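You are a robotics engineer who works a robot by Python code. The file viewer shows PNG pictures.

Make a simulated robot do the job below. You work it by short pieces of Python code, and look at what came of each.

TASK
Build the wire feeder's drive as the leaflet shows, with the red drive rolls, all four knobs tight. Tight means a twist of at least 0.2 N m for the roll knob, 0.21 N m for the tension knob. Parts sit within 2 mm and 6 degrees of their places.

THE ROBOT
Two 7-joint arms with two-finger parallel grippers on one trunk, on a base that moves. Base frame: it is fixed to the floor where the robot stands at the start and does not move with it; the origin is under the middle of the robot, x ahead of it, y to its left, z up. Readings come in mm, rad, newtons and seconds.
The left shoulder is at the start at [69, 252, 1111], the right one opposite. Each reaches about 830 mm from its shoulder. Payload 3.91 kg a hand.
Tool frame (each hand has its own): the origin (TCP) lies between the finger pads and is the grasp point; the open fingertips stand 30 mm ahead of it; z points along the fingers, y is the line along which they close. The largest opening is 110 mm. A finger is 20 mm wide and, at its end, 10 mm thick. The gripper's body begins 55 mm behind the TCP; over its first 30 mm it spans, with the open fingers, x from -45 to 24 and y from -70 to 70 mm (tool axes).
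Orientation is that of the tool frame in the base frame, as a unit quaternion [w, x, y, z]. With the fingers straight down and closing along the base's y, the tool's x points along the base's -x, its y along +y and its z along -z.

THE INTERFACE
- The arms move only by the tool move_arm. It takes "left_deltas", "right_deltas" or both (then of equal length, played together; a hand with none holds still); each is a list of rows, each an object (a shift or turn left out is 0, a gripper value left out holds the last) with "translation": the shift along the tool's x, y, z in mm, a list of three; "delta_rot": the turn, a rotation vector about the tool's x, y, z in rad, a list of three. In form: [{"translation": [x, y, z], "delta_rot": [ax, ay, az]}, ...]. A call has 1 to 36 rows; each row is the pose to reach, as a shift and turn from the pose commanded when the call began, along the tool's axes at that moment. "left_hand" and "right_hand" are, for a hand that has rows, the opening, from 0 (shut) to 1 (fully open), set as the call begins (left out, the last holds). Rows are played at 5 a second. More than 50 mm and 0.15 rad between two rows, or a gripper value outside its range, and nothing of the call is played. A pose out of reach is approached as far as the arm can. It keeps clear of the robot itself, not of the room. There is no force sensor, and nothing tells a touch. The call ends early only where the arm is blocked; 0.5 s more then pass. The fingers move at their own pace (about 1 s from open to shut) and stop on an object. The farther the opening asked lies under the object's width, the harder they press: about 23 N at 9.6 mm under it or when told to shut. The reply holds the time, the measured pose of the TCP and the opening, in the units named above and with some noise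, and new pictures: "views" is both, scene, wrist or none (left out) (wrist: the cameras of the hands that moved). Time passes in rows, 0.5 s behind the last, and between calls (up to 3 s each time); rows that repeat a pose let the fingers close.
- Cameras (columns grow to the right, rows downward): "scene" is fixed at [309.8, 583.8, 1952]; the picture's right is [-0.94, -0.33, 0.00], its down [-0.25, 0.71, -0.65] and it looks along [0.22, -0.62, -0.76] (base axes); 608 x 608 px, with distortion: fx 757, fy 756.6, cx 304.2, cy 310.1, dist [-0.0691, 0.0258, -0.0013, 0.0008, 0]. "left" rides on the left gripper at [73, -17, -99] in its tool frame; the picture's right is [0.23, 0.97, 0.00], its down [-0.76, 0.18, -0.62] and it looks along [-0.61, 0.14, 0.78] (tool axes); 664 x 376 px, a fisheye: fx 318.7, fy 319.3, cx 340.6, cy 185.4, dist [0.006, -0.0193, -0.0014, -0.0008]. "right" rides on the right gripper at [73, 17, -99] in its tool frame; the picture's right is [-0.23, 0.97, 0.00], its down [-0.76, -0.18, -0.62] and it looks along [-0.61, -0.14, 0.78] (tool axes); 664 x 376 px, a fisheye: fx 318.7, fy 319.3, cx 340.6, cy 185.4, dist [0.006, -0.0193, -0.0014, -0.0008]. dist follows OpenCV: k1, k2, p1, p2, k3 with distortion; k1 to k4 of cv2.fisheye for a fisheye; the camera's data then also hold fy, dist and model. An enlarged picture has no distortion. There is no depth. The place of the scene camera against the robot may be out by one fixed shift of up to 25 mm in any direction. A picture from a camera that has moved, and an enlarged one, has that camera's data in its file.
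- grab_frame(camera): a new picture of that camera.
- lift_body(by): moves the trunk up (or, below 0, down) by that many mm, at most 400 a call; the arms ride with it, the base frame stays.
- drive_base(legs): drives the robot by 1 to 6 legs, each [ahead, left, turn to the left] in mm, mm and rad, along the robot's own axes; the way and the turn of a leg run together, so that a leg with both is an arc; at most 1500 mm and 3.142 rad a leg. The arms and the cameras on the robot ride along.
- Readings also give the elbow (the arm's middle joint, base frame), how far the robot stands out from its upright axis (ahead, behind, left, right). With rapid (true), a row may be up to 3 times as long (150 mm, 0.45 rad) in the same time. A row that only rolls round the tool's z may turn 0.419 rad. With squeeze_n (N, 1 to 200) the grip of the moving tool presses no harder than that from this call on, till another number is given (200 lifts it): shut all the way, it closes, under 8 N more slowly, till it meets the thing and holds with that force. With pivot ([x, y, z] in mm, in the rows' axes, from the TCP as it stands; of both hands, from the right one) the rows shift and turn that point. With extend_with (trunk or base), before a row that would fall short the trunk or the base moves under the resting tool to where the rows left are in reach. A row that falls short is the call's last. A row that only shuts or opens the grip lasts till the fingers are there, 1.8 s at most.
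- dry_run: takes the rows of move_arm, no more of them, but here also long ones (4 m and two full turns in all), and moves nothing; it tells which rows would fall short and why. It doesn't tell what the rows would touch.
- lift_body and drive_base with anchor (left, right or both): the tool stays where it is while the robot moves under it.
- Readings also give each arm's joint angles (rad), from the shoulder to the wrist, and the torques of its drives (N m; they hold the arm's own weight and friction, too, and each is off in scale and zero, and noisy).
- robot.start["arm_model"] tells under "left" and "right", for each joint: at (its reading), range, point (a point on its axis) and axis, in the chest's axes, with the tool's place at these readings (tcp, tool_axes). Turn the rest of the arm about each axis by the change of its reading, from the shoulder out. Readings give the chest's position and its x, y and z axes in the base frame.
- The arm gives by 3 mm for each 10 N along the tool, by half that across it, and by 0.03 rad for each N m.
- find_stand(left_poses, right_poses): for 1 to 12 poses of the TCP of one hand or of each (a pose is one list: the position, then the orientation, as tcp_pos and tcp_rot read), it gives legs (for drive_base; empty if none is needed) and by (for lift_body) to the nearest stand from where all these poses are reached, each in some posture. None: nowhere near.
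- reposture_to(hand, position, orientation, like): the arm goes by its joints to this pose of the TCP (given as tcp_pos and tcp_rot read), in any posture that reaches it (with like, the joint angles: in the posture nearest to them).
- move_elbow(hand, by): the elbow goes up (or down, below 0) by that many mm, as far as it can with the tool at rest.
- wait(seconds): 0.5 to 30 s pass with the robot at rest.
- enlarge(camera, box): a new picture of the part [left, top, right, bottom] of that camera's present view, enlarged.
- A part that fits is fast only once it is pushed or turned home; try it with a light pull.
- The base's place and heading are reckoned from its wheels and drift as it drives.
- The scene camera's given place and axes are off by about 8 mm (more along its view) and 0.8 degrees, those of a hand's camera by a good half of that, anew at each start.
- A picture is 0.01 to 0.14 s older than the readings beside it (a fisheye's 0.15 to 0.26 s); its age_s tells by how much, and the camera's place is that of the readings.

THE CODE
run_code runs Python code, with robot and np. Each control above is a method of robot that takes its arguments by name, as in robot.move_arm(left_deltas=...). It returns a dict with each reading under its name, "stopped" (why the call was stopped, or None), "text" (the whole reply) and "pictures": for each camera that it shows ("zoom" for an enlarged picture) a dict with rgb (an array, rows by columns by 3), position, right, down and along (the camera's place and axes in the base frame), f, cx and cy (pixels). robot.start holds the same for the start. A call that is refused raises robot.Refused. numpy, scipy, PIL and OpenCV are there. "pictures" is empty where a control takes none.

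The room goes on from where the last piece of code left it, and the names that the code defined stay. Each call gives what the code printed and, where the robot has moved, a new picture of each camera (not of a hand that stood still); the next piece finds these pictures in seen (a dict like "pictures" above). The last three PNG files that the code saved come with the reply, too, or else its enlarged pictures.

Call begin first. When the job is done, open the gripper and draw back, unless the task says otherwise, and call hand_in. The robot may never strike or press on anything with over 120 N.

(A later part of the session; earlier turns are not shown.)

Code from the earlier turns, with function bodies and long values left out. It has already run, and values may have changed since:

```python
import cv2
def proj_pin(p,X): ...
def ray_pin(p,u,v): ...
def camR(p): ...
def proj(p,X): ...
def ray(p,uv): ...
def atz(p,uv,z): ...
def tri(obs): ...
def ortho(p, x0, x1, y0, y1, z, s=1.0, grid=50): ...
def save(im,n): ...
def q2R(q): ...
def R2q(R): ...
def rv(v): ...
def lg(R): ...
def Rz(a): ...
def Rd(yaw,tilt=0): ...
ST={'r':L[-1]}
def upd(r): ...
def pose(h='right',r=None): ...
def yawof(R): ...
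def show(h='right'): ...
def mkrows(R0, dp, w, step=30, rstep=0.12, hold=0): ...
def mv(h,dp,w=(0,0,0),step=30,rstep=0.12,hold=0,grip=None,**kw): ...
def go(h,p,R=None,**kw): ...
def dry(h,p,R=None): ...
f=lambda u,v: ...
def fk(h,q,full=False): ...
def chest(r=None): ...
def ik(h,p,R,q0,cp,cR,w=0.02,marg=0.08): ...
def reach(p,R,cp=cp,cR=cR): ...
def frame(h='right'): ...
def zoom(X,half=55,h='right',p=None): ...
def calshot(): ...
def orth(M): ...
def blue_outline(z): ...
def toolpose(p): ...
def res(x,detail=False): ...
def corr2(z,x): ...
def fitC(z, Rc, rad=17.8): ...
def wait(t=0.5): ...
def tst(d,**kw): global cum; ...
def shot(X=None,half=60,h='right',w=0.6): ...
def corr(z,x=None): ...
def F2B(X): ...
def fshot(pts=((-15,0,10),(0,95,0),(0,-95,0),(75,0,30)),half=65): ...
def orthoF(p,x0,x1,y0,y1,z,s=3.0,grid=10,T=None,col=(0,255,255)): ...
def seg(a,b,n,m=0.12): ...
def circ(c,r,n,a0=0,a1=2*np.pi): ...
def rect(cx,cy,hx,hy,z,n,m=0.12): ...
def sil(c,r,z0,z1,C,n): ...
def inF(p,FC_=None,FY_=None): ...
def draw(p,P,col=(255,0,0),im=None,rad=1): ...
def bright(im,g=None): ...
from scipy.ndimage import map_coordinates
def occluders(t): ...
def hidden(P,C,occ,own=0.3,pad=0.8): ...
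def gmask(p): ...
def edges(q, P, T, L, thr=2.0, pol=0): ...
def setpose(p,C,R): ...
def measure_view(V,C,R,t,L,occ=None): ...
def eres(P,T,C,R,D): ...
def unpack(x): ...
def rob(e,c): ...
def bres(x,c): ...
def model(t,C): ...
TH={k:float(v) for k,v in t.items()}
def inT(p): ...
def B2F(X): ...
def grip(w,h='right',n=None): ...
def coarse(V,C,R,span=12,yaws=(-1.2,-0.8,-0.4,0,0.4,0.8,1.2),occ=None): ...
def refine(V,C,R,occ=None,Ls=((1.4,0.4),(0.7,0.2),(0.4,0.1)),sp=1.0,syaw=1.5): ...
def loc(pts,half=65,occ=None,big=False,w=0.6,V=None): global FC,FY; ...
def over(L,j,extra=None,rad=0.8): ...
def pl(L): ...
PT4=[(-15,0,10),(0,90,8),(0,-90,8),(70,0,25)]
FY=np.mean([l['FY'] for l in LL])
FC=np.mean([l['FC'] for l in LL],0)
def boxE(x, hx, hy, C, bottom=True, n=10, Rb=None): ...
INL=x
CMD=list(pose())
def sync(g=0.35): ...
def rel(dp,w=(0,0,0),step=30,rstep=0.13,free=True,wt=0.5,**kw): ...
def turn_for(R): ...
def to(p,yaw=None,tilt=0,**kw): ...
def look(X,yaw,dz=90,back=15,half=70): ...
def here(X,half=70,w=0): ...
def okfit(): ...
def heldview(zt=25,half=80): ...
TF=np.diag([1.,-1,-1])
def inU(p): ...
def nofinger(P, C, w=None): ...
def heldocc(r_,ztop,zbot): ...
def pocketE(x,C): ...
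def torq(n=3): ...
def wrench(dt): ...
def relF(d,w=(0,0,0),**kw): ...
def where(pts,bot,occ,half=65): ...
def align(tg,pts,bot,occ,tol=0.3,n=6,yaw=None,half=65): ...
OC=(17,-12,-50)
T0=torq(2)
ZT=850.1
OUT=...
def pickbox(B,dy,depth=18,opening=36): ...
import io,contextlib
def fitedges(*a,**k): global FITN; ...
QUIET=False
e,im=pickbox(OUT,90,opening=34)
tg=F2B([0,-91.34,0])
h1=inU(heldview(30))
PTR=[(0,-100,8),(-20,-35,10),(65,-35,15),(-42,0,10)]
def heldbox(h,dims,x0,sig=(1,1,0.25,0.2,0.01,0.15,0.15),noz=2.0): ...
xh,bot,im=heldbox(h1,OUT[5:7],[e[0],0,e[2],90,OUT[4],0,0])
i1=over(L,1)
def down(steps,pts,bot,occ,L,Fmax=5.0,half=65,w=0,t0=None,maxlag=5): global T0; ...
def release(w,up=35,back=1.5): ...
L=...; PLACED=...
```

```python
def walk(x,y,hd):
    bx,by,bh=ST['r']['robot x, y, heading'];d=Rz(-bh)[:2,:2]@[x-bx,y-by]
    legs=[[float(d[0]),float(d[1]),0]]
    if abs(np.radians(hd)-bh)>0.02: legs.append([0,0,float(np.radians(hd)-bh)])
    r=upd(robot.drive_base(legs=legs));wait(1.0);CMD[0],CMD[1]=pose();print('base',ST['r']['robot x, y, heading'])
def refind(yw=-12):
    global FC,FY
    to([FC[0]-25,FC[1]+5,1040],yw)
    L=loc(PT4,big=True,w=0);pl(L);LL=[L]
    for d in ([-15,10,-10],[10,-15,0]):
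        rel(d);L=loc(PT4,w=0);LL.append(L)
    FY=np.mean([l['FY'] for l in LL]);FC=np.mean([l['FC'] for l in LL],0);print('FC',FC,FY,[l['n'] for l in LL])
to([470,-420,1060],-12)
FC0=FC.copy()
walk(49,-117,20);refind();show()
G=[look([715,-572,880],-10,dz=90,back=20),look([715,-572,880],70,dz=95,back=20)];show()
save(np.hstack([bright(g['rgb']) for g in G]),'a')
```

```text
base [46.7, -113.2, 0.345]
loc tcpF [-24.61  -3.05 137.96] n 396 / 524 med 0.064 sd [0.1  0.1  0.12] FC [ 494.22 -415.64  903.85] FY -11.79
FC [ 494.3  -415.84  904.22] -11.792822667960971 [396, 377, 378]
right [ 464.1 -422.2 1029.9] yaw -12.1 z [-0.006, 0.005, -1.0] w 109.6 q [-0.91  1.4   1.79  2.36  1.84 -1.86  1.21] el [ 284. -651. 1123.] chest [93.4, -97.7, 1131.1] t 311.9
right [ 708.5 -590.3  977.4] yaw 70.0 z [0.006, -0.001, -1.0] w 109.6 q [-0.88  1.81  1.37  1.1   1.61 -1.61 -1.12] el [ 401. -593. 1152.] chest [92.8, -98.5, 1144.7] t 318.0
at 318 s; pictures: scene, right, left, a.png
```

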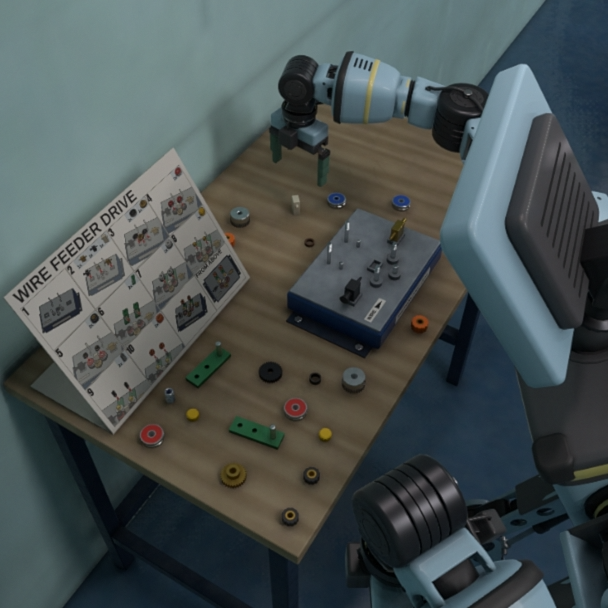

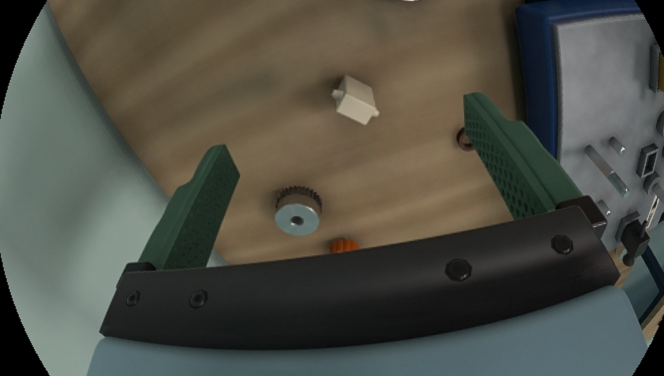

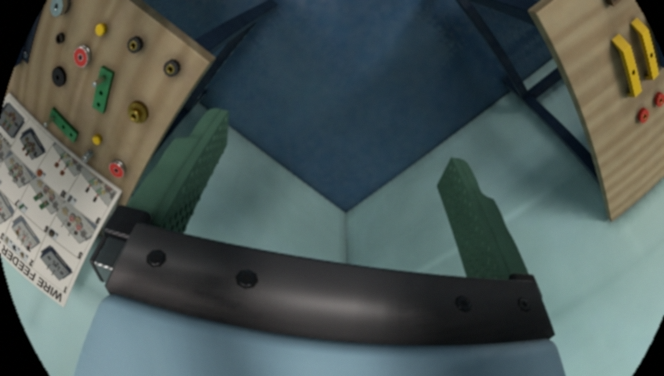

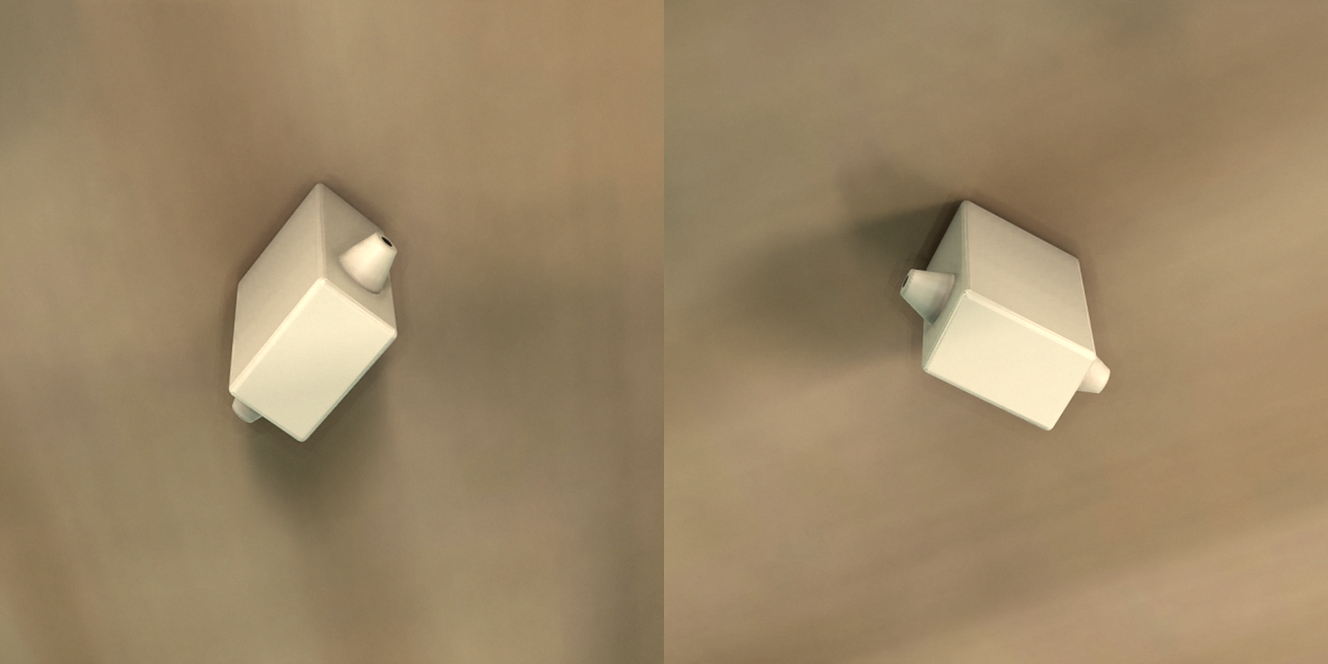

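```python
cs=np.array([tri([(G[0],a_),(G[1],b_)])[0] for a_,b_ in [((324,278),(432,354)),((397,334),(386,431)),((302,442),(259,371)),((230,391),(302,289))]]);print(cs)
d=cs[2]+cs[3]-cs[0]-cs[1]
MID,ims=fitedges(G,lambda x,C:boxE(x,x[5],x[6],C),np.r_[cs.mean(0),np.degrees(np.arctan2(d[1],d[0]))-90,cs[:,2].mean()-ZT,6.8,10.8],[2,2,2,3,3,1,1],Ls=((1.5,0.4),(0.8,0.2),(0.4,0.1)))
e,im=pickbox(MID,90,depth=16,opening=32);show()
save(np.hstack([ims[0][:,150:500],ims[1][:,180:500],im[:,100:560]]),'a')
```

```text
[[ 700.34 -567.27  887.89]
 [ 711.53 -560.88  888.81]
 [ 721.83 -579.17  889.05]
 [ 710.57 -585.63  888.16]]
fit [ 711.09 -573.32  888.29 -150.68   35.93    6.81   10.73] sd [0.39 0.3  0.83 0.26 0.3  0.05 0.06] in 133/171 med 0.062 shift [-0.16 -0.05  0.01  0.16  0.06  0.  ]
fit [ 711.99 -573.23  888.14 -150.91   35.93] sd [0.05 0.14 0.28 0.25 0.01] in 59/89 med 0.064 shift 
fit [ 710.93 -572.89  887.77 -151.16   35.93] sd [0.06 0.21 0.37 0.28 0.01] in 34/71 med 0.159 shift 
in upright tool [  0.28   0.59 -14.14] 90.01948515828391
right [ 711.5 -573.3  901.7] yaw -61.2 z [-0.0, -0.004, -1.0] w 31.5 q [-0.9   1.84  1.14  1.13  1.72 -1.38  1.21] el [ 409. -584. 1146.] chest [92.8, -98.5, 1144.7] t 327.5
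at 328 s; pictures: scene, right, a.png
```

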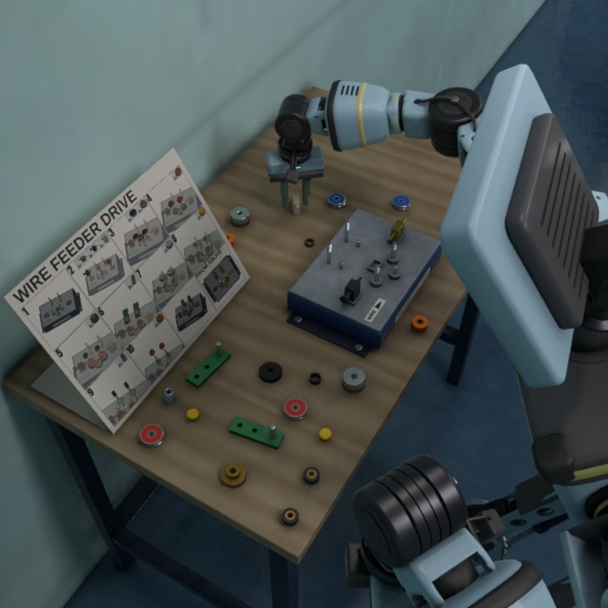

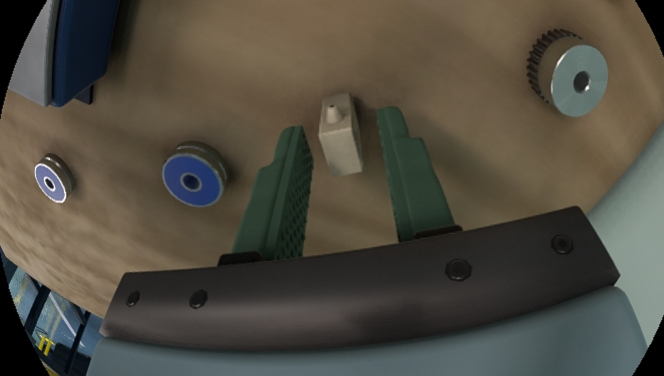

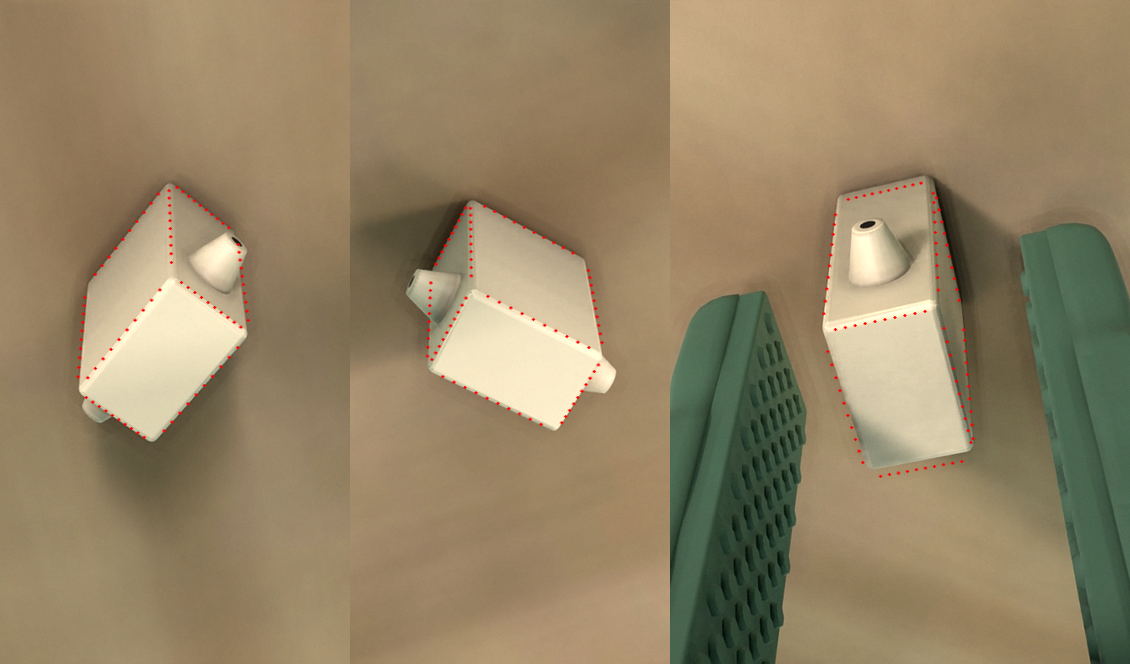

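```python
def multi(fitfn,starts):
    global QUIET
    QUIET=True;best=None
    try:
        for s_ in starts:
            b=io.StringIO()
            with contextlib.redirect_stdout(b): o=fitfn(s_)
            if best is None or FITN>best[0]: best=(FITN,o)
    finally: QUIET=False
    print('best inliers',best[0]);return best[1]
print(grip(0))
to(CMD[0]+[0,0,25],step=8);to([CMD[0][0]-10,CMD[0][1],1035],step=20)
tg=F2B([0,0,0])
to([tg[0],tg[1],1035],FY+20);to([tg[0],tg[1],1020],FY+90);show()
to([tg[0],tg[1],FC[2]+TH['hp']+51+14],FY+90,step=15);show()
h1=inU(heldview(30))
xh,bot,im=multi(lambda s_:heldbox(h1,MID[5:7],[s_[0],0,s_[1],90,MID[4],0,0],sig=(1,1,1,0.2,0.2,0.15,0.15),noz=-20),[(a,b) for a in (-1,0,1) for b in (-14,-15,-16)]);print(xh,bot)
PTM=[(0,-15,8),(-30,-25,10),(65,-35,15),(-45,20,5)]
OC=(13,-12,-51)
L=where(PTM,bot,OC);pl(L);print(L['b'])
save(np.hstack([im,over(L,1)]),'a')
```

```text
13.2
right [ 494.6 -417.1 1019.9] yaw 78.1 z [-0.003, 0.003, -1.0] w 13.2 q [-0.32  1.45  1.11  2.28  1.72 -1.86 -0.38] el [ 308. -646. 1117.] chest [92.8, -98.5, 1144.7] t 338.4
right [ 494.6 -415.3  977.4] yaw 78.1 z [-0.003, 0.003, -1.0] w 13.2 q [-0.38  1.42  1.02  2.31  1.61 -1.77 -0.4 ] el [ 302. -646. 1106.] chest [92.8, -98.5, 1144.7] t 339.9
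best inliers 89
[  0.18  -0.25 -16.38  89.97  36.23  -0.32   0.01] [  0.38  -0.24 -52.6 ]
loc tcpF [ 0.76  0.49 73.93] n 280 / 405 med 0.092 sd [0.04 0.05 0.13] FC [ 494.6  -415.32  903.9 ] FY -11.80
[ 0.31  0.2  21.33]
at 340 s; pictures: scene, right, a.png
```

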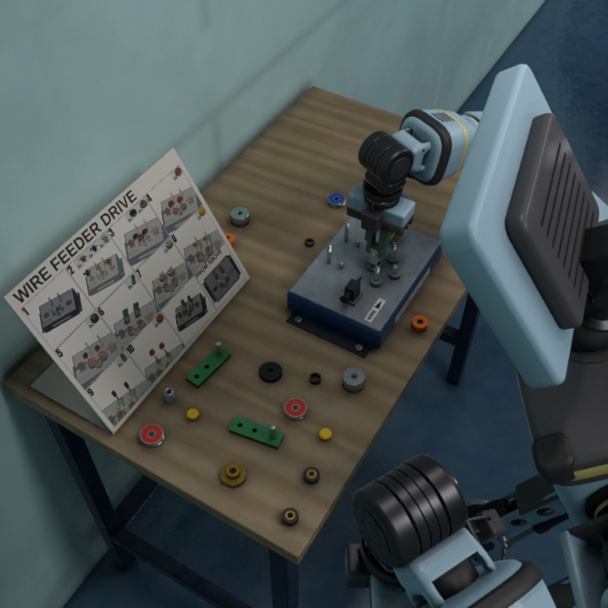

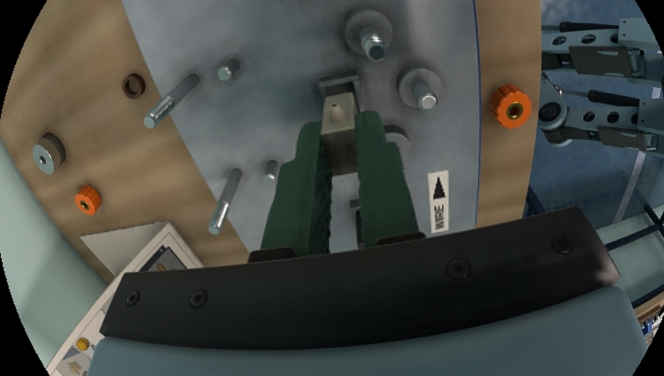

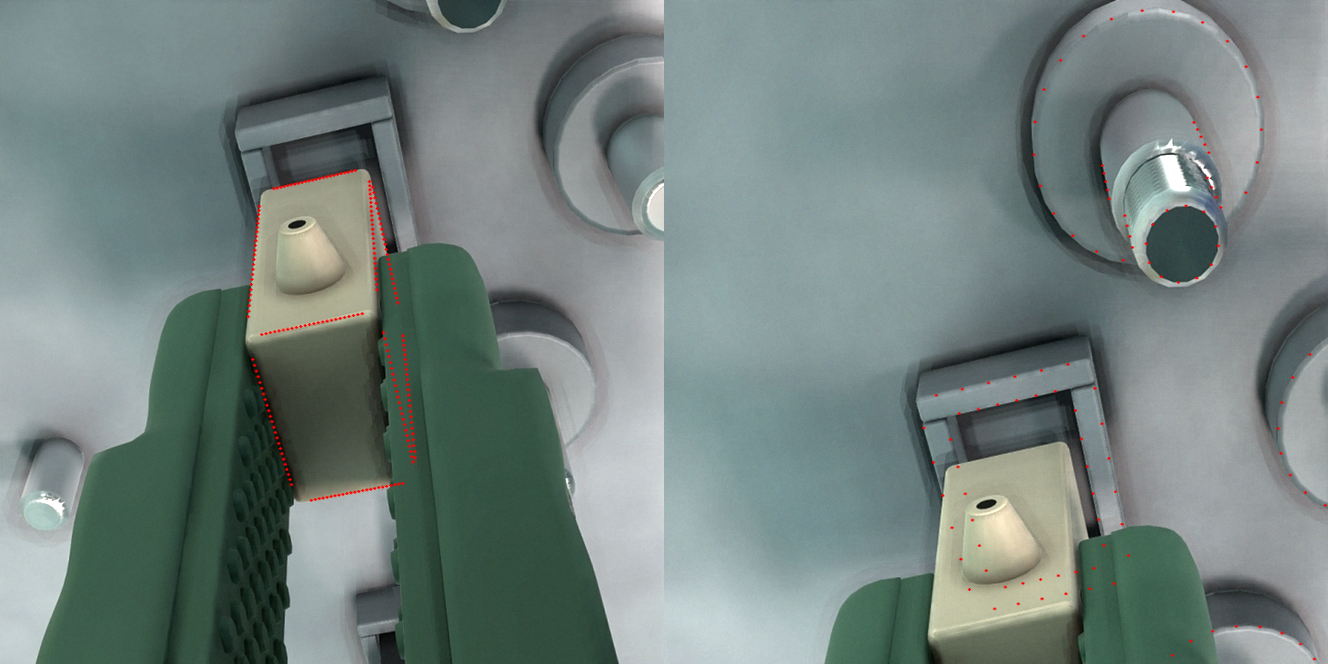

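```python
L=align([0,0,TH['hp']+5],PTM,bot,OC,tol=0.6,yaw=90)
L=align([0,0,TH['hp']+1.5],PTM,bot,OC,yaw=90)
L=down([2,1.5,1.5,2,2,1.5,1.5,1,1,1],PTM,bot,OC,L)
save(over(L,1)[200:,150:550],'a')
if L['b'][2]<1.5:
    release(24);PLACED+=[(0,0,13.5,0,37)]
    to(CMD[0]+[0,0,40]);show()
```

```text
align [ 0.31  0.18 21.39] n 268 med 0.098 sd [0.04 0.05 0.13] yaw 89.96
 align [-0.35 -0.24 13.83] n 251 med 0.082 sd [0.04 0.04 0.12] yaw 89.93
 align [-0.35 -0.24 13.83] n 252 med 0.086 sd [0.04 0.04 0.12] yaw 89.93
 align [-0.35 -0.26 10.86] n 239 med 0.108 sd [0.03 0.04 0.12] yaw 89.95
 align [-0.37 -0.28 10.08] n 237 med 0.097 sd [0.03 0.04 0.1 ] yaw 89.97
 align [-0.34 -0.27 10.11] n 236 med 0.093 sd [0.03 0.04 0.1 ] yaw 89.97
 align [-0.33 -0.26 10.1 ] n 233 med 0.096 sd [0.03 0.04 0.1 ] yaw 89.97
 align [0.52 0.24 9.95] n 238 med 0.114 sd [0.03 0.04 0.1 ] yaw 89.97
 down [0.28 0.31 9.71] lag 1.8 F [-0.33 -0.98  2.84] t7 -0.06 n 231 w 13.2
 down [ 0.14 -0.05  6.3 ] lag -0.1 F [-2.58 -1.38 -0.95] t7 -0.04 n 218 w 13.2
 down [ 0.13 -0.03  5.31] lag 0.4 F [-0.84 -0.46  0.25] t7 -0.04 n 228 w 13.2
 down [0.18 0.05 2.78] lag -0.2 F [-2.91 -1.46  0.6 ] t7 -0.05 n 227 w 13.2
 down [ 0.14 -0.01  1.45] lag 0.5 F [-0.08 -0.41  2.51] t7 -0.03 n 207 w 13.2
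 down [ 0.1  -0.    1.21] lag 1.8 F [-0.24 -0.82  5.03] t7 -0.01 n 223 w 13.2
open 23.7
right [ 495.5 -416.5 1030.7] yaw 78.6 z [0.003, 0.003, -1.0] w 23.7 q [-0.26  1.47  1.09  2.27  1.74 -1.89 -0.39] el [ 310. -643. 1120.] chest [92.8, -98.5, 1144.7] t 366.9
at 367 s; pictures: scene, right, a.png
```

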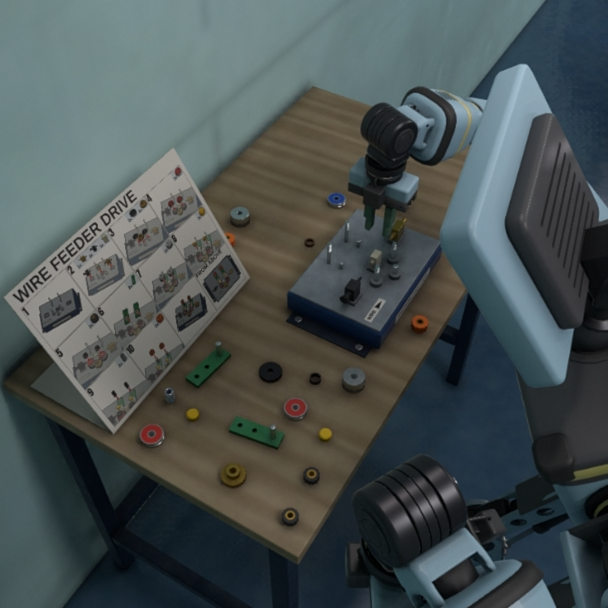

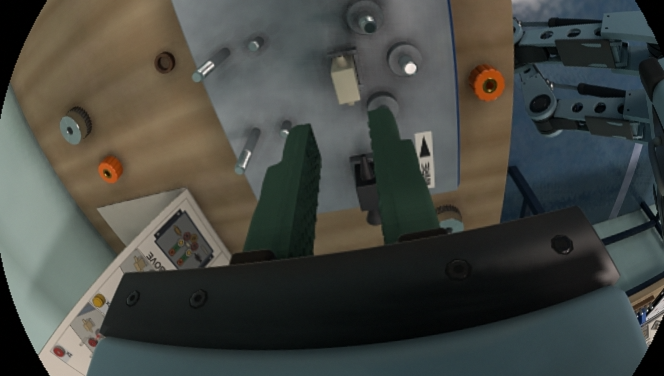

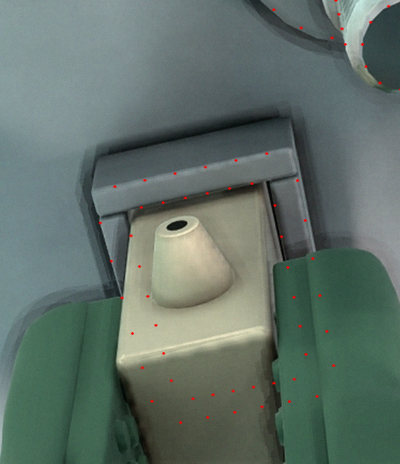

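```python
grip(110)
def Fview(L,j): return setpose(L['V'][j],L['C'],L['R'])
to([440,-405,1015],-12)
L1=loc([(0,0,20),(0,91,20),(0,-91,20),(-45,90,0),(-30,0,10)],w=0);pl(L1)
ims=[]
for j,(y0,B) in enumerate(((0,MID),(91.34,INL),(-91.34,OUT))):
    x,im=multi(lambda s_:fitedges([Fview(L1,j+1)],lambda x,C:boxE(np.r_[x,26],B[5],B[6],C,bottom=False,n=14),[0,y0,s_,0],[.4,.4,2,1],vsig=0.001,Ls=((0.8,0.2),(0.4,0.1))),[35.5,36.5,37.5,38.5]);print(x);ims.append(im[0][130:530,100:560])
to([400,-560,1040],-12)
G=[look([357,-635,860],-12,dz=85,back=20,half=60),look([357,-635,860],-90,dz=85,back=20,half=60)];show()
save(np.hstack(ims),'b')
save(np.hstack([bright(g['rgb'],2.5) for g in G]),'a')
```

```text
loc tcpF [-56.08  -0.36 111.31] n 421 / 599 med 0.074 sd [0.09 0.08 0.1 ] FC [ 494.45 -416.12  904.18] FY -11.87
best inliers 79
[ 0.04  0.37 37.46  0.07]
best inliers 27
[-0.02 91.41 36.6   0.87]
best inliers 48
[ -0.2  -91.53  37.22  -0.43]
right [ 356.7 -613.6  945.2] yaw -90.0 z [-0.001, 0.001, -1.0] w 110.2 q [-0.67  0.68  1.49  2.26  1.43 -1.93  1.7 ] el [  64. -620. 1030.] chest [90.8, -98.7, 1144.0] t 379.3
at 379 s; pictures: scene, right, b.png, a.png
```

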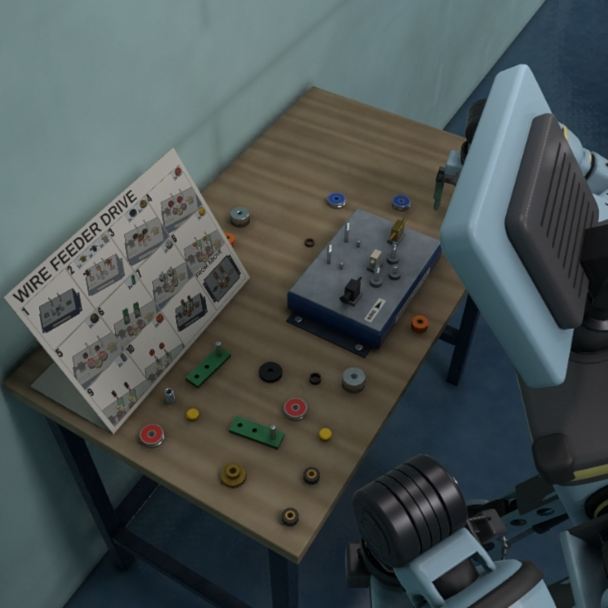

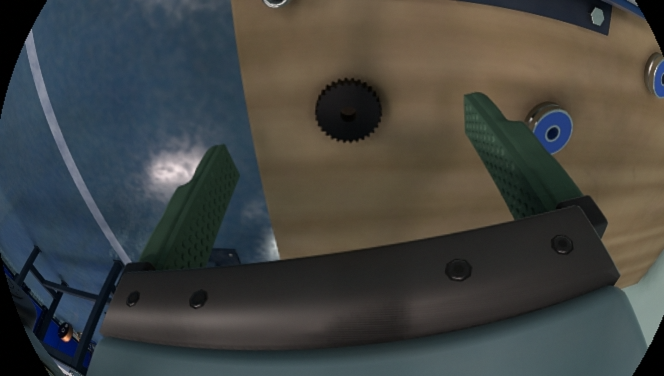

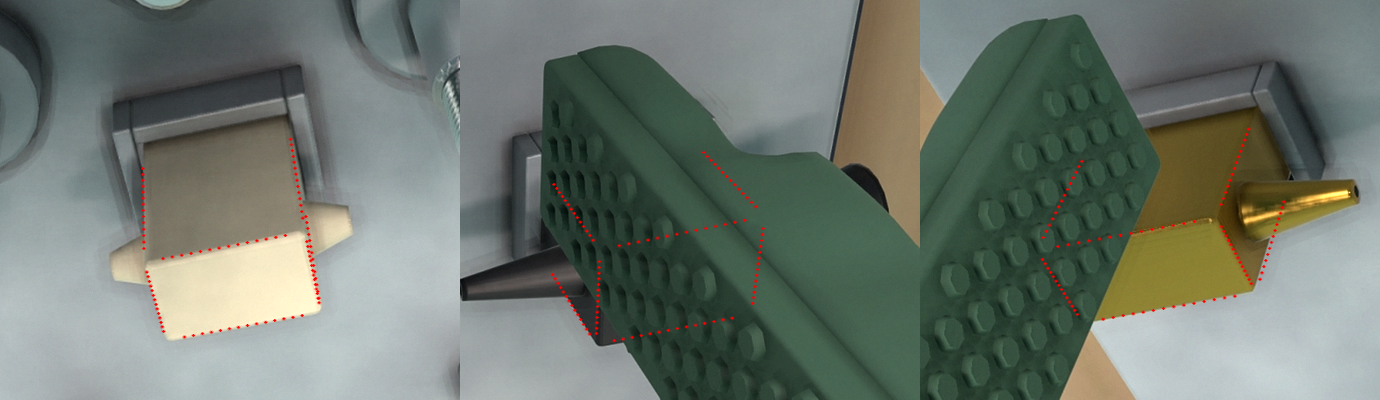

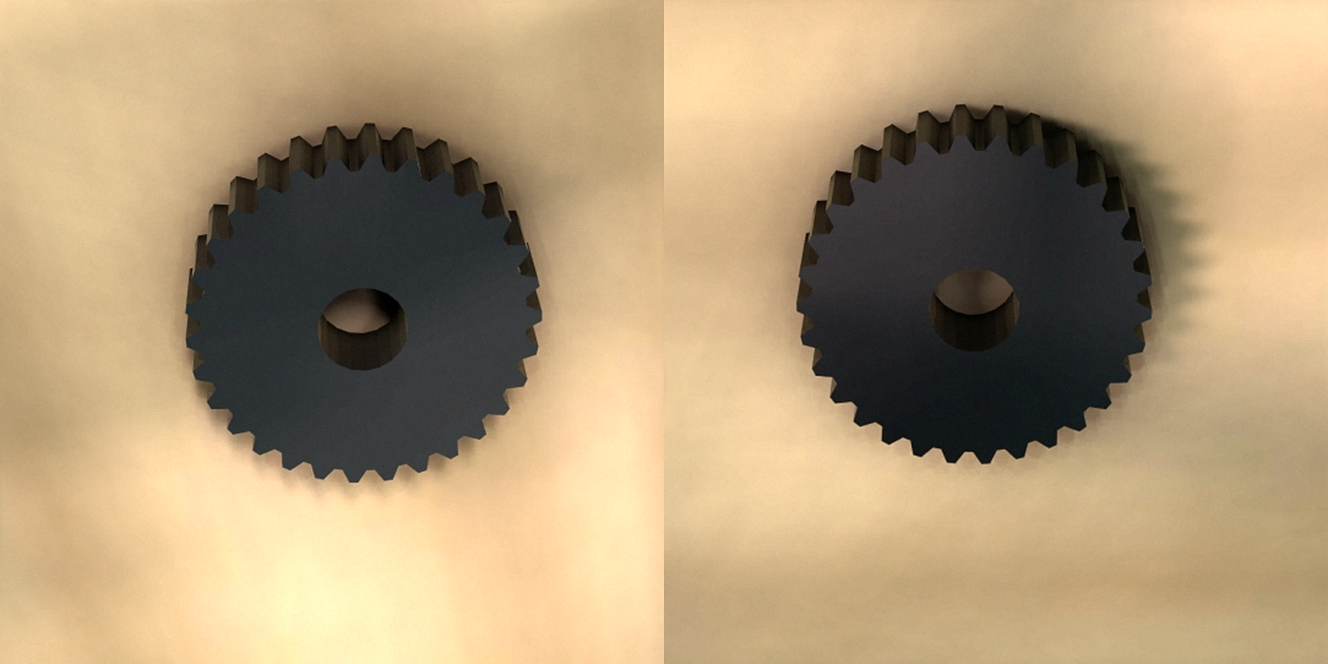

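```python
def cat(E): return np.vstack([e[0] for e in E]),np.vstack([e[1] for e in E])
def arc(c,r,C,which,n=24,span=55):
    if which=='all': return circ(c,r,n)
    a=np.arctan2(C[1]-c[1],C[0]-c[0])+(np.pi if which=='far' else 0)
    return circ(c,r,n,a-np.radians(span),a+np.radians(span))
def teeth(c,rr,rt,ph,N,ar=0.36,at=0.14):
    a=np.radians(ph)+np.arange(N)*2*np.pi/N;pit=2*np.pi/N;P=[];T=[]
    pol=lambda r_,b:np.c_[r_*np.cos(b),r_*np.sin(b),0*b]
    for A,B in ((pol(rr,a-ar*pit),pol(rt,a-at*pit)),(pol(rt,a-at*pit),pol(rt,a+at*pit)),(pol(rt,a+at*pit),pol(rr,a+ar*pit))):
        P.append((A+B)/2+c);T.append((B-A)/np.linalg.norm(B-A,axis=1,keepdims=True))
    return np.vstack(P),np.vstack(T)
print(tri([(G[0],(363,329)),(G[1],(311,310))]))
c0=tri([(G[0],(363,329)),(G[1],(311,310))])[0]
# count the teeth
for g in G:
    a=np.linspace(0,2*np.pi,720,endpoint=False);uv=proj(g,c0+19.8*np.c_[np.cos(a),np.sin(a),0*a])
    v=map_coordinates(g['rgb'][...,0].astype(float),[uv[:,1],uv[:,0]],order=1);f_=np.fft.rfft(v);k=20+np.abs(f_[20:50]).argmax();ph=(-np.degrees(np.angle(-f_[k]))/k)%(360/k);print(k,ph)
def gearE(x,C,N=k):
    c=np.array(x[:3])
    return cat([teeth(c,x[5],x[6],x[3],N,x[8],x[9]),arc(c,x[4],C,'all'),arc(c-[0,0,x[7]],x[4],C,'far',10,45),tuple(a[np.arange(N,2*N)] for a in teeth(c-[0,0,x[7]],x[5],x[6],x[3],N))])
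GB,ims=fitedges(G,gearE,np.r_[c0,ph,5.2,18.8,20.8,10,0.38,0.14],[1,1,1,2,.5,1,1,2,.1,.1],Ls=((1.0,0.3),(0.6,0.2),(0.35,0.1)),thr=0.7)
save(np.hstack([i[80:520,140:600] for i in ims]),'a')
```

```text
(array([ 356.39, -629.99,  859.31]), [0.1, 0.1])
30 9.461266137207982
29 0.9374254721847266
fit [ 356.33 -629.99  859.46    0.95    5.27   20.33   20.86    9.83    0.41    0.13] sd [0.3  0.33 0.66 0.18 0.04 0.32 0.09 0.16 0.1  0.03] in 188/207 med 0.018 shift [-0.08  0.17 -0.01  0.09 -0.17 -0.02]
at 379 s; pictures: a.png
```

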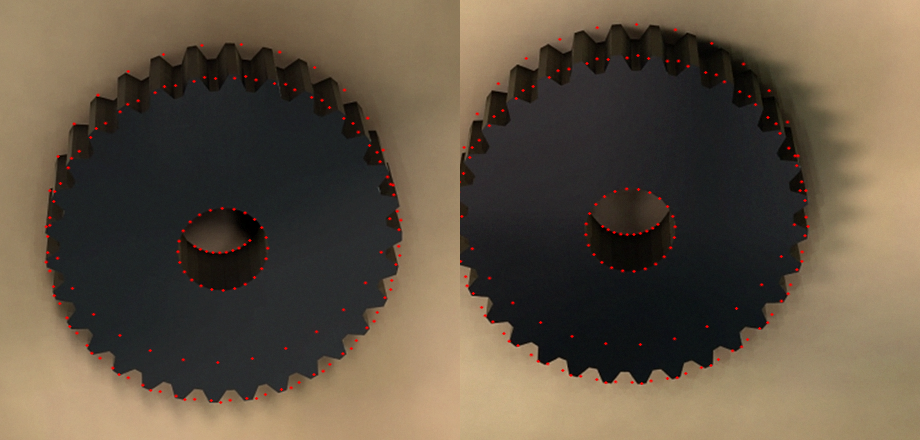

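```python
def gearE(x,C,N=30):
    c=np.array(x[:3])
    return cat([teeth(c,x[5],x[6],x[3],N,x[8],x[9]),arc(c,x[4],C,'all',36),arc(c-[0,0,x[7]],x[4],C,'far',12,45)])
GB,ims=multi(lambda s_:fitedges(G,gearE,np.r_[GB[:3],s_,5.27,19,20.86,9.9,0.38,0.14],[1,1,1,2,.5,1,1,2,.1,.1],Ls=((0.7,0.3),(0.5,0.2),(0.35,0.1)),thr=0.7),[0,3,6,9]);print(GB)
ZT=849.6
def gearfit(g,x0,mask=None,sz=0.5,span=(0,),ph=(0,3,6,9)):
    return multi(lambda s_:fitedges([g],lambda x,C:gearE(np.r_[x,GB[4:]],C),np.r_[x0[0]+s_[1],x0[1]+s_[2],x0[2],x0[3]+s_[0]],[1,1,sz,2],vsig=0.001,Ls=((1.2,0.4),(0.6,0.2),(0.35,0.1)),thr=0.6,mask=mask),[(p_,a,b) for p_ in ph for a in span for b in span])
def pickround(X,yaw,fit,tipz,opening,half=85):
    # X: top centre (+ more), tipz: height of the fingertips at the grasp
    to([X[0],X[1],X[2]+75],yaw);grip(opening)
    to([X[0],X[1],X[2]+42],yaw,step=10)
    g=here(X[:3],half);x,ims=fit(g,X);print('hover',x)
    if FITN<22: print('NOT FOUND');return None,None,ims[0]
    to([x[0],x[1],tipz+30],yaw,step=4)
    g=here(x[:3],half);x,ims=fit(g,x)
    e=TF@g['tool'][1].T@(np.array(x[:3])-g['tool'][0]);print('at grasp',x,'in upright tool',e,'tcp z',g['tool'][0][2])
    return x,e,ims[0]
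to([400,-600,1000],0)
r=upd(robot.move_elbow(hand='right',by=50));wait(.5);sync(1)
x,e,im=pickround(GB[:4],-50,lambda g,x:gearfit(g,x,span=(-1,1)),ZT+2.0,58);show()
save(np.hstack([ims[0][:,140:600],im]),'a')
```

```text
best inliers 271
[ 356.3  -629.97  859.47    9.67    5.28   19.01   20.91    9.83    0.38    0.14]
best inliers 135
hover [ 356.61 -630.53  859.31    9.61]
best inliers 137
at grasp [ 356.88 -630.34  859.04    9.61] in upright tool [  0.25   0.02 -22.39] tcp z 881.4271182727324
right [ 356.5 -630.3  881.2] yaw -50.1 z [0.003, 0.001, -1.0] w 58.2 q [-0.85  0.65  1.32  2.19  1.36 -1.61  0.94] el [  47. -622. 1066.] chest [93.3, -98.4, 1142.9] t 391.6
at 392 s; pictures: scene, right, a.png
```

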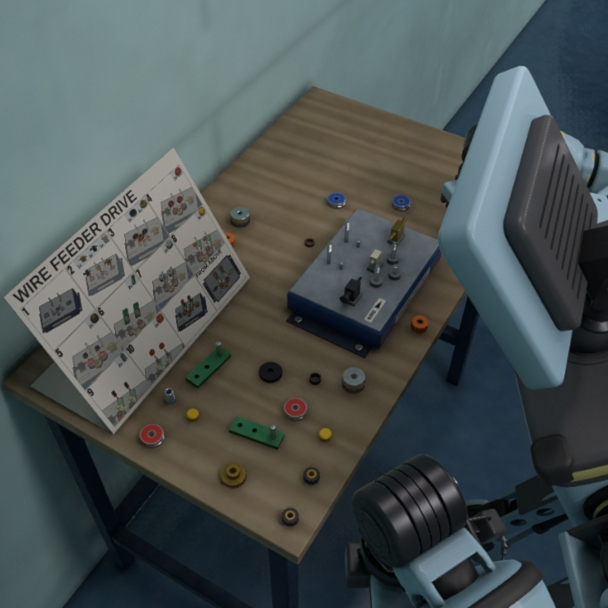

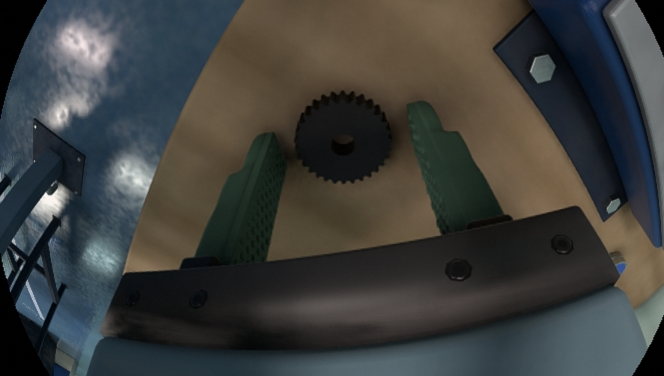

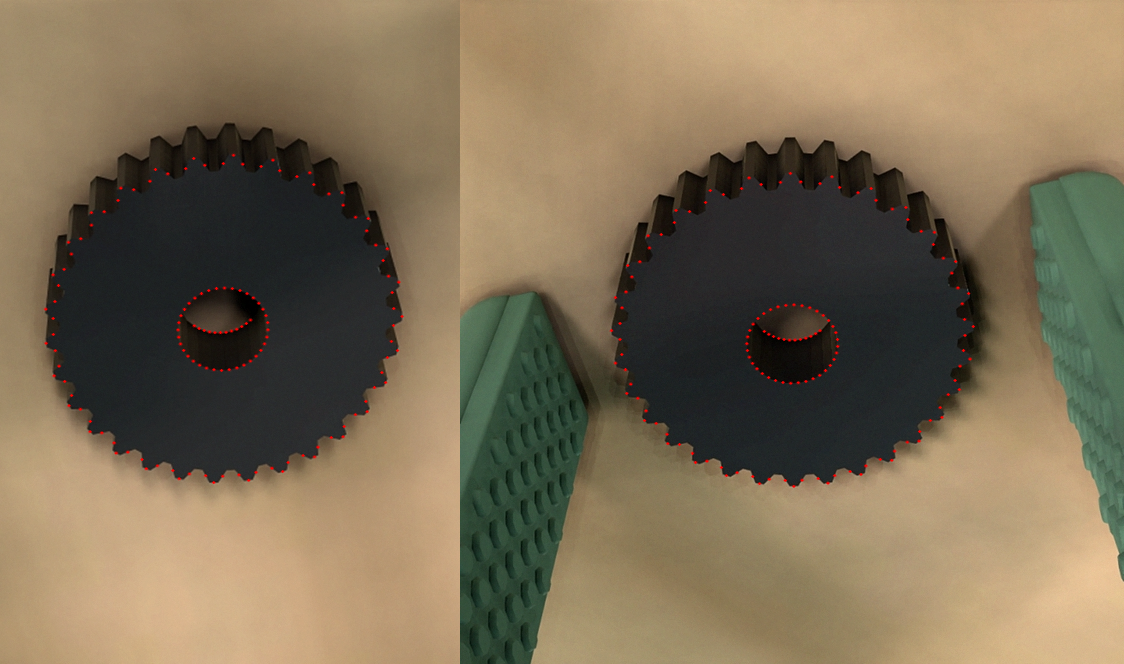

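```python
def tilted(fn):
    # x: cx,cy,cz,phase,tilt about x,tilt about y (deg)
    def f(x,C):
        R=rv([np.radians(x[4]),np.radians(x[5]),0]);c=np.array(x[:3])
        P,T=fn(x[3],R.T@(C-c));return P@R.T+c,T@R.T
    return f
def heldround(fn,e,h,ph=(0,),sz=0.4,half=85,thr=0.6,st=0.7):
    hv=inU(heldview(-e[2]+3,half))
    x,ims=multi(lambda s_:fitedges([hv],tilted(fn),[e[0]+s_[1],0,e[2],s_[0],0,0],[1,1,sz,2,st,st],vsig=0.001,Ls=((1.0,0.3),(0.6,0.2),(0.35,0.1)),thr=thr,mask=nofinger),[(p_,a) for p_ in ph for a in (-0.8,0,0.8)])
    bot=x[:3]+rv([np.radians(x[4]),np.radians(x[5]),0])@[0,0,-h]
    print('held',x,'bottom',bot);return x,bot,ims[0]
def carry(Fxy,fyaw,zF,zs=1040):
    to(CMD[0]+[0,0,20],step=6);to([CMD[0][0],CMD[0][1],zs],step=20)
    tg=F2B([Fxy[0],Fxy[1],0])
    to([tg[0],tg[1],zs],FY+fyaw)
    to([tg[0],tg[1],FC[2]+zF],FY+fyaw,step=12);show()
gearfn=lambda ph,C:gearE(np.r_[0,0,0,ph,GB[4:]],C)
print(grip(0))
SR=(TH['sx'],-TH['sy']);SL=(TH['sx'],TH['sy'])
carry(SR,90,TH['h2']+32.3+10)
xh,bot,im=heldround(gearfn,e,9.9,ph=(0,3,6,9))
OC=(22,-22,-33)
PTS=[(-22,-45,15),(55,-35,15),(-42,0,10),(0,-80,5)]
L=where(PTS,bot,OC);pl(L);print(L['b'])
save(np.hstack([im,over(L,1)]),'a')
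```

```text
38.3
right [ 465.8 -446.1  994.4] yaw 78.6 z [-0.004, 0.005, -1.0] w 38.3 q [-0.83  1.3   1.49  2.35  1.66 -1.76 -0.49] el [ 251. -660. 1121.] chest [90.7, -99.1, 1151.3] t 403.2
best inliers 110
held [  0.26  -0.1  -22.49   0.05   0.03  -0.04] bottom [  0.27  -0.09 -32.39]
loc tcpF [-20.22 -34.85  90.53] n 106 / 152 med 0.083 sd [0.12 0.1  0.18] FC [ 493.62 -416.16  904.09] FY -11.74
[-20.48 -35.03  58.13]
at 403 s; pictures: scene, right, a.png
```

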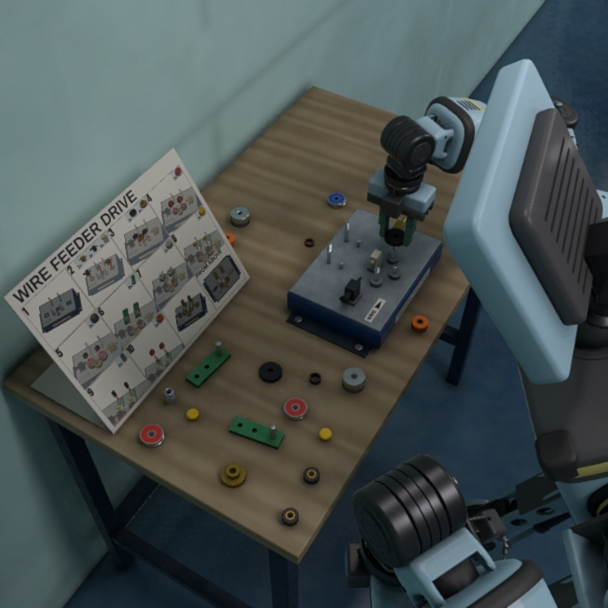

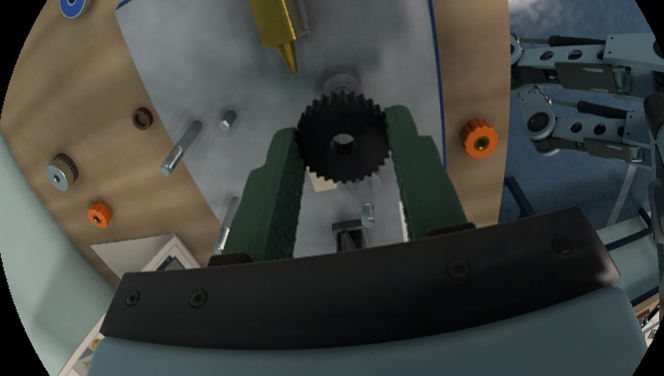

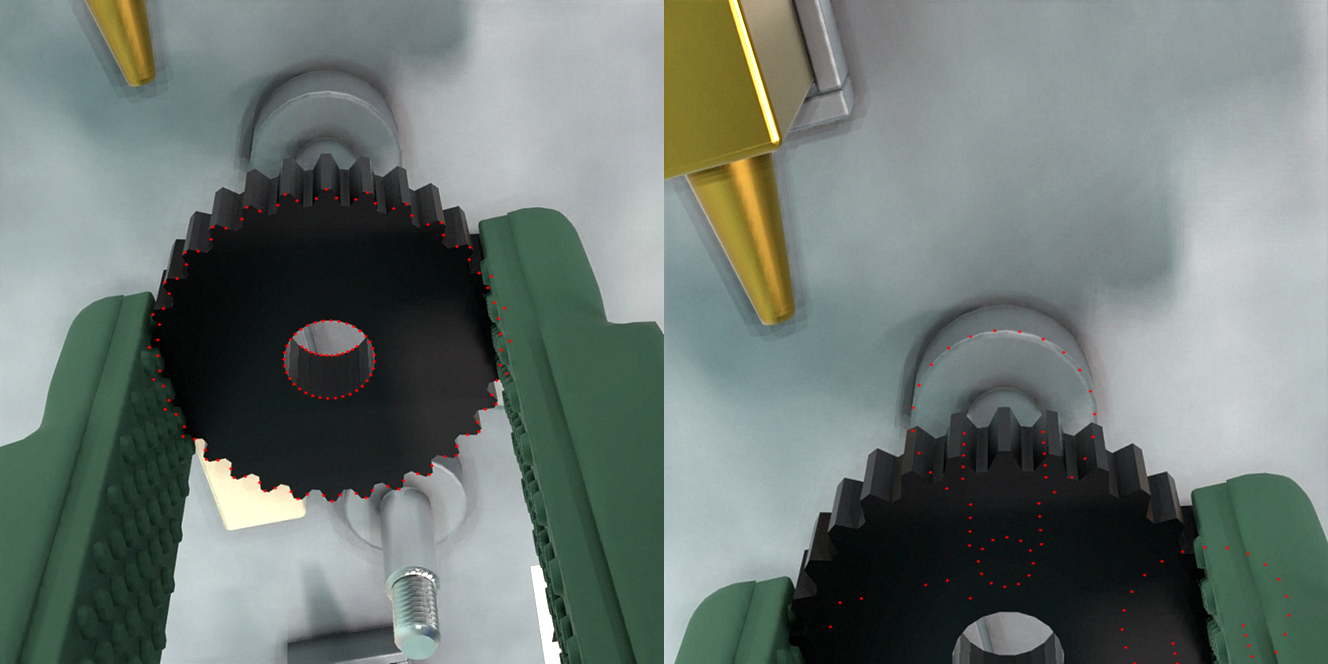

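```python
def insert(xy,ztop,zseat,pts,bot,occ,mid=None,Fmax=5,tol=0.4,step=3.5,half=65):
    L=align([xy[0],xy[1],ztop+2.5],pts,bot,occ,tol=tol,n=4,half=half)
    if mid is not None:
        n=int(np.ceil((ztop-mid)/step));L=down([(ztop-mid)/n]*n,pts,bot,occ,L,Fmax,half=half)
        if L['F'][2]>Fmax: return L
        t0=T0;L=align([xy[0],xy[1],L['b'][2]],pts,bot,occ,tol=tol,n=3,half=half)
    else: t0=None
    d=L['b'][2]-zseat-1.5-5;n=max(0,int(np.ceil(d/step)))
    steps=([2,1.5,1.5]+[d/max(n,1)]*n) if d>0 else [1.5]*int(np.ceil((d+5)/1.5))
    return down(steps+[1.5,1.5,1,1,1,1,1],pts,bot,occ,L,Fmax,t0=t0,half=half)
L=insert(SR,TH['h2'],TH['hb'],PTS,bot,OC,mid=TH['h1']+0.5)
save(over(L,1)[200:],'a')
```

```text
align [-20.46 -35.02  58.09] n 107 med 0.08 sd [0.12 0.1  0.18] yaw 90.24
 align [-19.69 -34.42  50.12] n 92 med 0.099 sd [0.13 0.11 0.19] yaw 90.33
 align [-20.52 -34.99  50.9 ] n 94 med 0.09 sd [0.13 0.11 0.17] yaw 90.31
 down [-20.31 -35.2   47.09] lag -0.6 F [ 0.12  0.1  -0.33] t7 0.03 n 92 w 38.3
 down [-20.71 -34.42  43.94] lag -0.6 F [ 0.01  0.12 -0.06] t7 0.00 n 87 w 38.3
 down [-19.97 -35.13  41.41] lag 0.0 F [ 0.06  0.06 -0.38] t7 0.00 n 74 w 38.3
 down [-20.8  -35.13  37.49] lag -0.7 F [ 0.08 -0.05 -0.15] t7 0.02 n 96 w 38.3
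 down [-20.69 -35.41  34.88] lag -0.2 F [ 0.13 -0.08 -0.13] t7 -0.01 n 70 w 38.3
 align [-20.64 -35.37  34.91] n 66 med 0.137 sd [0.06 0.13 0.19] yaw 90.24
 align [-21.08 -34.26  34.23] n 101 med 0.06 sd [0.05 0.09 0.15] yaw 90.29
 align [-20.18 -33.8   34.99] n 96 med 0.065 sd [0.06 0.09 0.13] yaw 90.31
 down [-20.08 -34.95  33.51] lag 0.5 F [ 0.15  0.1  -0.49] t7 0.02 n 101 w 38.3
 down [-20.07 -35.01  32.18] lag 0.7 F [-0.15 -0.14  0.34] t7 0.03 n 96 w 38.3
 down [-20.18 -34.75  30.59] lag 0.6 F [-2.14 -3.23  0.75] t7 0.00 n 115 w 38.3
 down [-20.13 -34.83  27.17] lag 0.3 F [ 0.01 -0.07  0.14] t7 0.02 n 103 w 38.3
 down [-20.09 -34.89  24.02] lag 0.3 F [ 0.22 -0.07 -0.16] t7 -0.00 n 119 w 38.3
 down [-20.27 -34.81  19.9 ] lag -0.6 F [ 0.3  -0.09 -0.16] t7 -0.00 n 105 w 38.3
 down [-20.19 -34.77  17.49] lag 0.1 F [-1.83 -2.22  0.34] t7 0.01 n 119 w 38.3
 down [-20.22 -34.65  14.29] lag 0.1 F [ 0.25 -0.17 -0.1 ] t7 0.01 n 114 w 38.3
 down [-20.15 -34.94  10.56] lag -0.5 F [ 0.43 -0.24  0.5 ] t7 0.01 n 122 w 38.3
 down [-20.15 -34.97  10.55] lag 1.0 F [ 0.15 -0.62  2.99] t7 0.00 n 126 w 38.3
 down [-20.14 -35.01  10.67] lag 2.6 F [-0.42 -1.2   8.01] t7 -0.01 n 98 w 38.3
at 451 s; pictures: scene, right, a.png
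```

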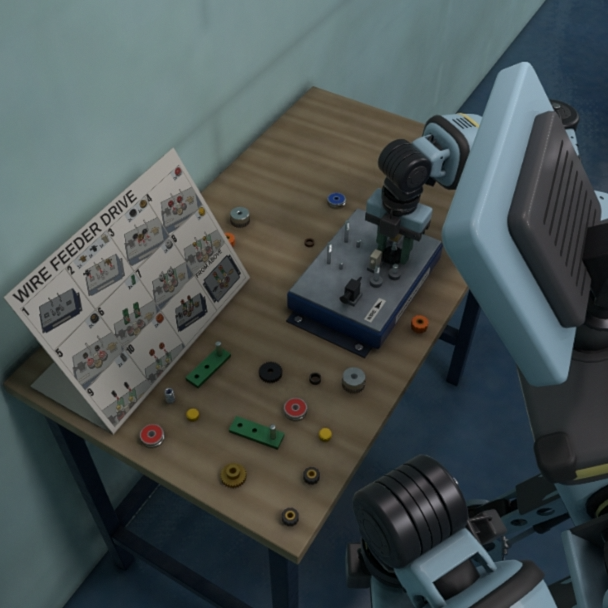

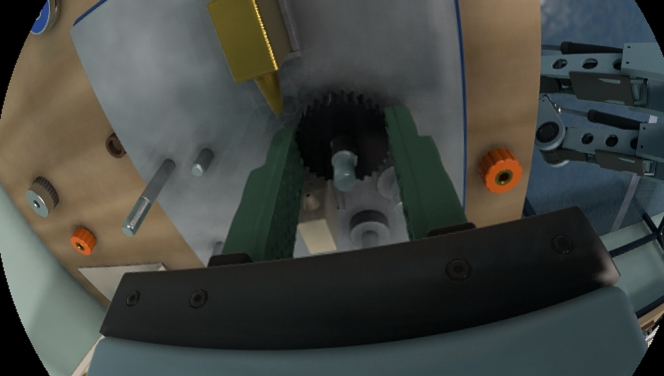

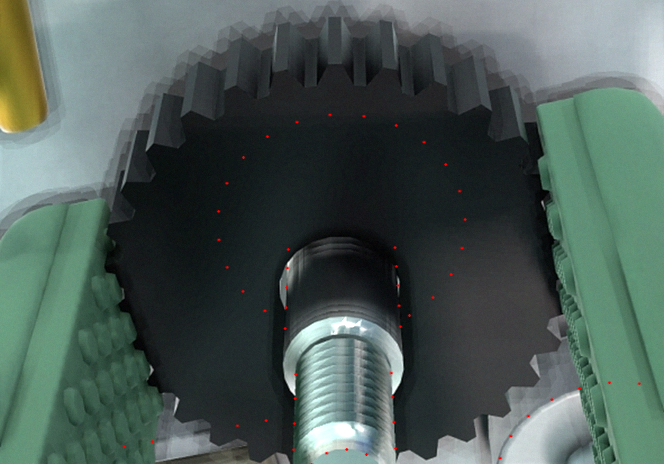

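```python
release(50,up=45,back=2);PLACED+=[(SR[0],SR[1],21,10,20.7)]
to([CMD[0][0],CMD[0][1],1040])
to([590,-200,1030],20);grip(58)
def findgear(g,c0,span=14):
    # dark blob near c0
    im=ortho(g,c0[0]-35,c0[0]+35,c0[1]-35,c0[1]+35,c0[2],4,0).astype(float).sum(2)
    m=(im<0.5*np.median(im[im>0]))&(im>0);m=cv2.morphologyEx(m.astype(np.uint8),cv2.MORPH_CLOSE,np.ones((45,45),np.uint8));v,u=np.nonzero(m)
    return np.array([c0[0]+35-v.mean()/4,c0[1]+35-u.mean()/4,c0[2]])
g=look([622,-148,859.4],10,dz=85,back=10,half=75);show()
c0=findgear(g,[622,-148,857.5]);c0[2]=859.4;print(c0)
x,ims=gearfit(g,np.r_[c0,0],span=(-1.2,0,1.2));print(x)
x,e,im=pickround(x,10,lambda g,x:gearfit(g,x,span=(-1,1),ph=(0,)),ZT+2.0,58);show()
save(np.hstack([ims[0][:,100:560],im[:,50:610]]),'a')
```

```text
open 50.4
right [ 613.5 -150.   945. ] yaw 10.0 z [0.006, -0.003, -1.0] w 58.3 q [-0.95  2.38  1.34  1.76  1.66 -1.43  1.15] el [ 509. -437. 1177.] chest [90.4, -99.1, 1149.4] t 463.0
[ 609.81 -151.85  859.4 ]
best inliers 137
[ 610.7  -151.96  859.41   11.26]
best inliers 126
hover [ 610.38 -151.66  859.52   11.32]
best inliers 125
at grasp [ 609.66 -152.48  859.29   11.32] in upright tool [  0.41   0.3  -21.76] tcp z 881.0471602379275
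right [ 609.9 -152.8  881.4] yaw 10.1 z [-0.002, 0.002, -1.0] w 58.3 q [-0.96  2.41  1.17  1.74  1.63 -1.25  1.15] el [ 508. -430. 1166.] chest [92.4, -99.1, 1147.1] t 468.5
at 469 s; pictures: scene, right, a.png
```

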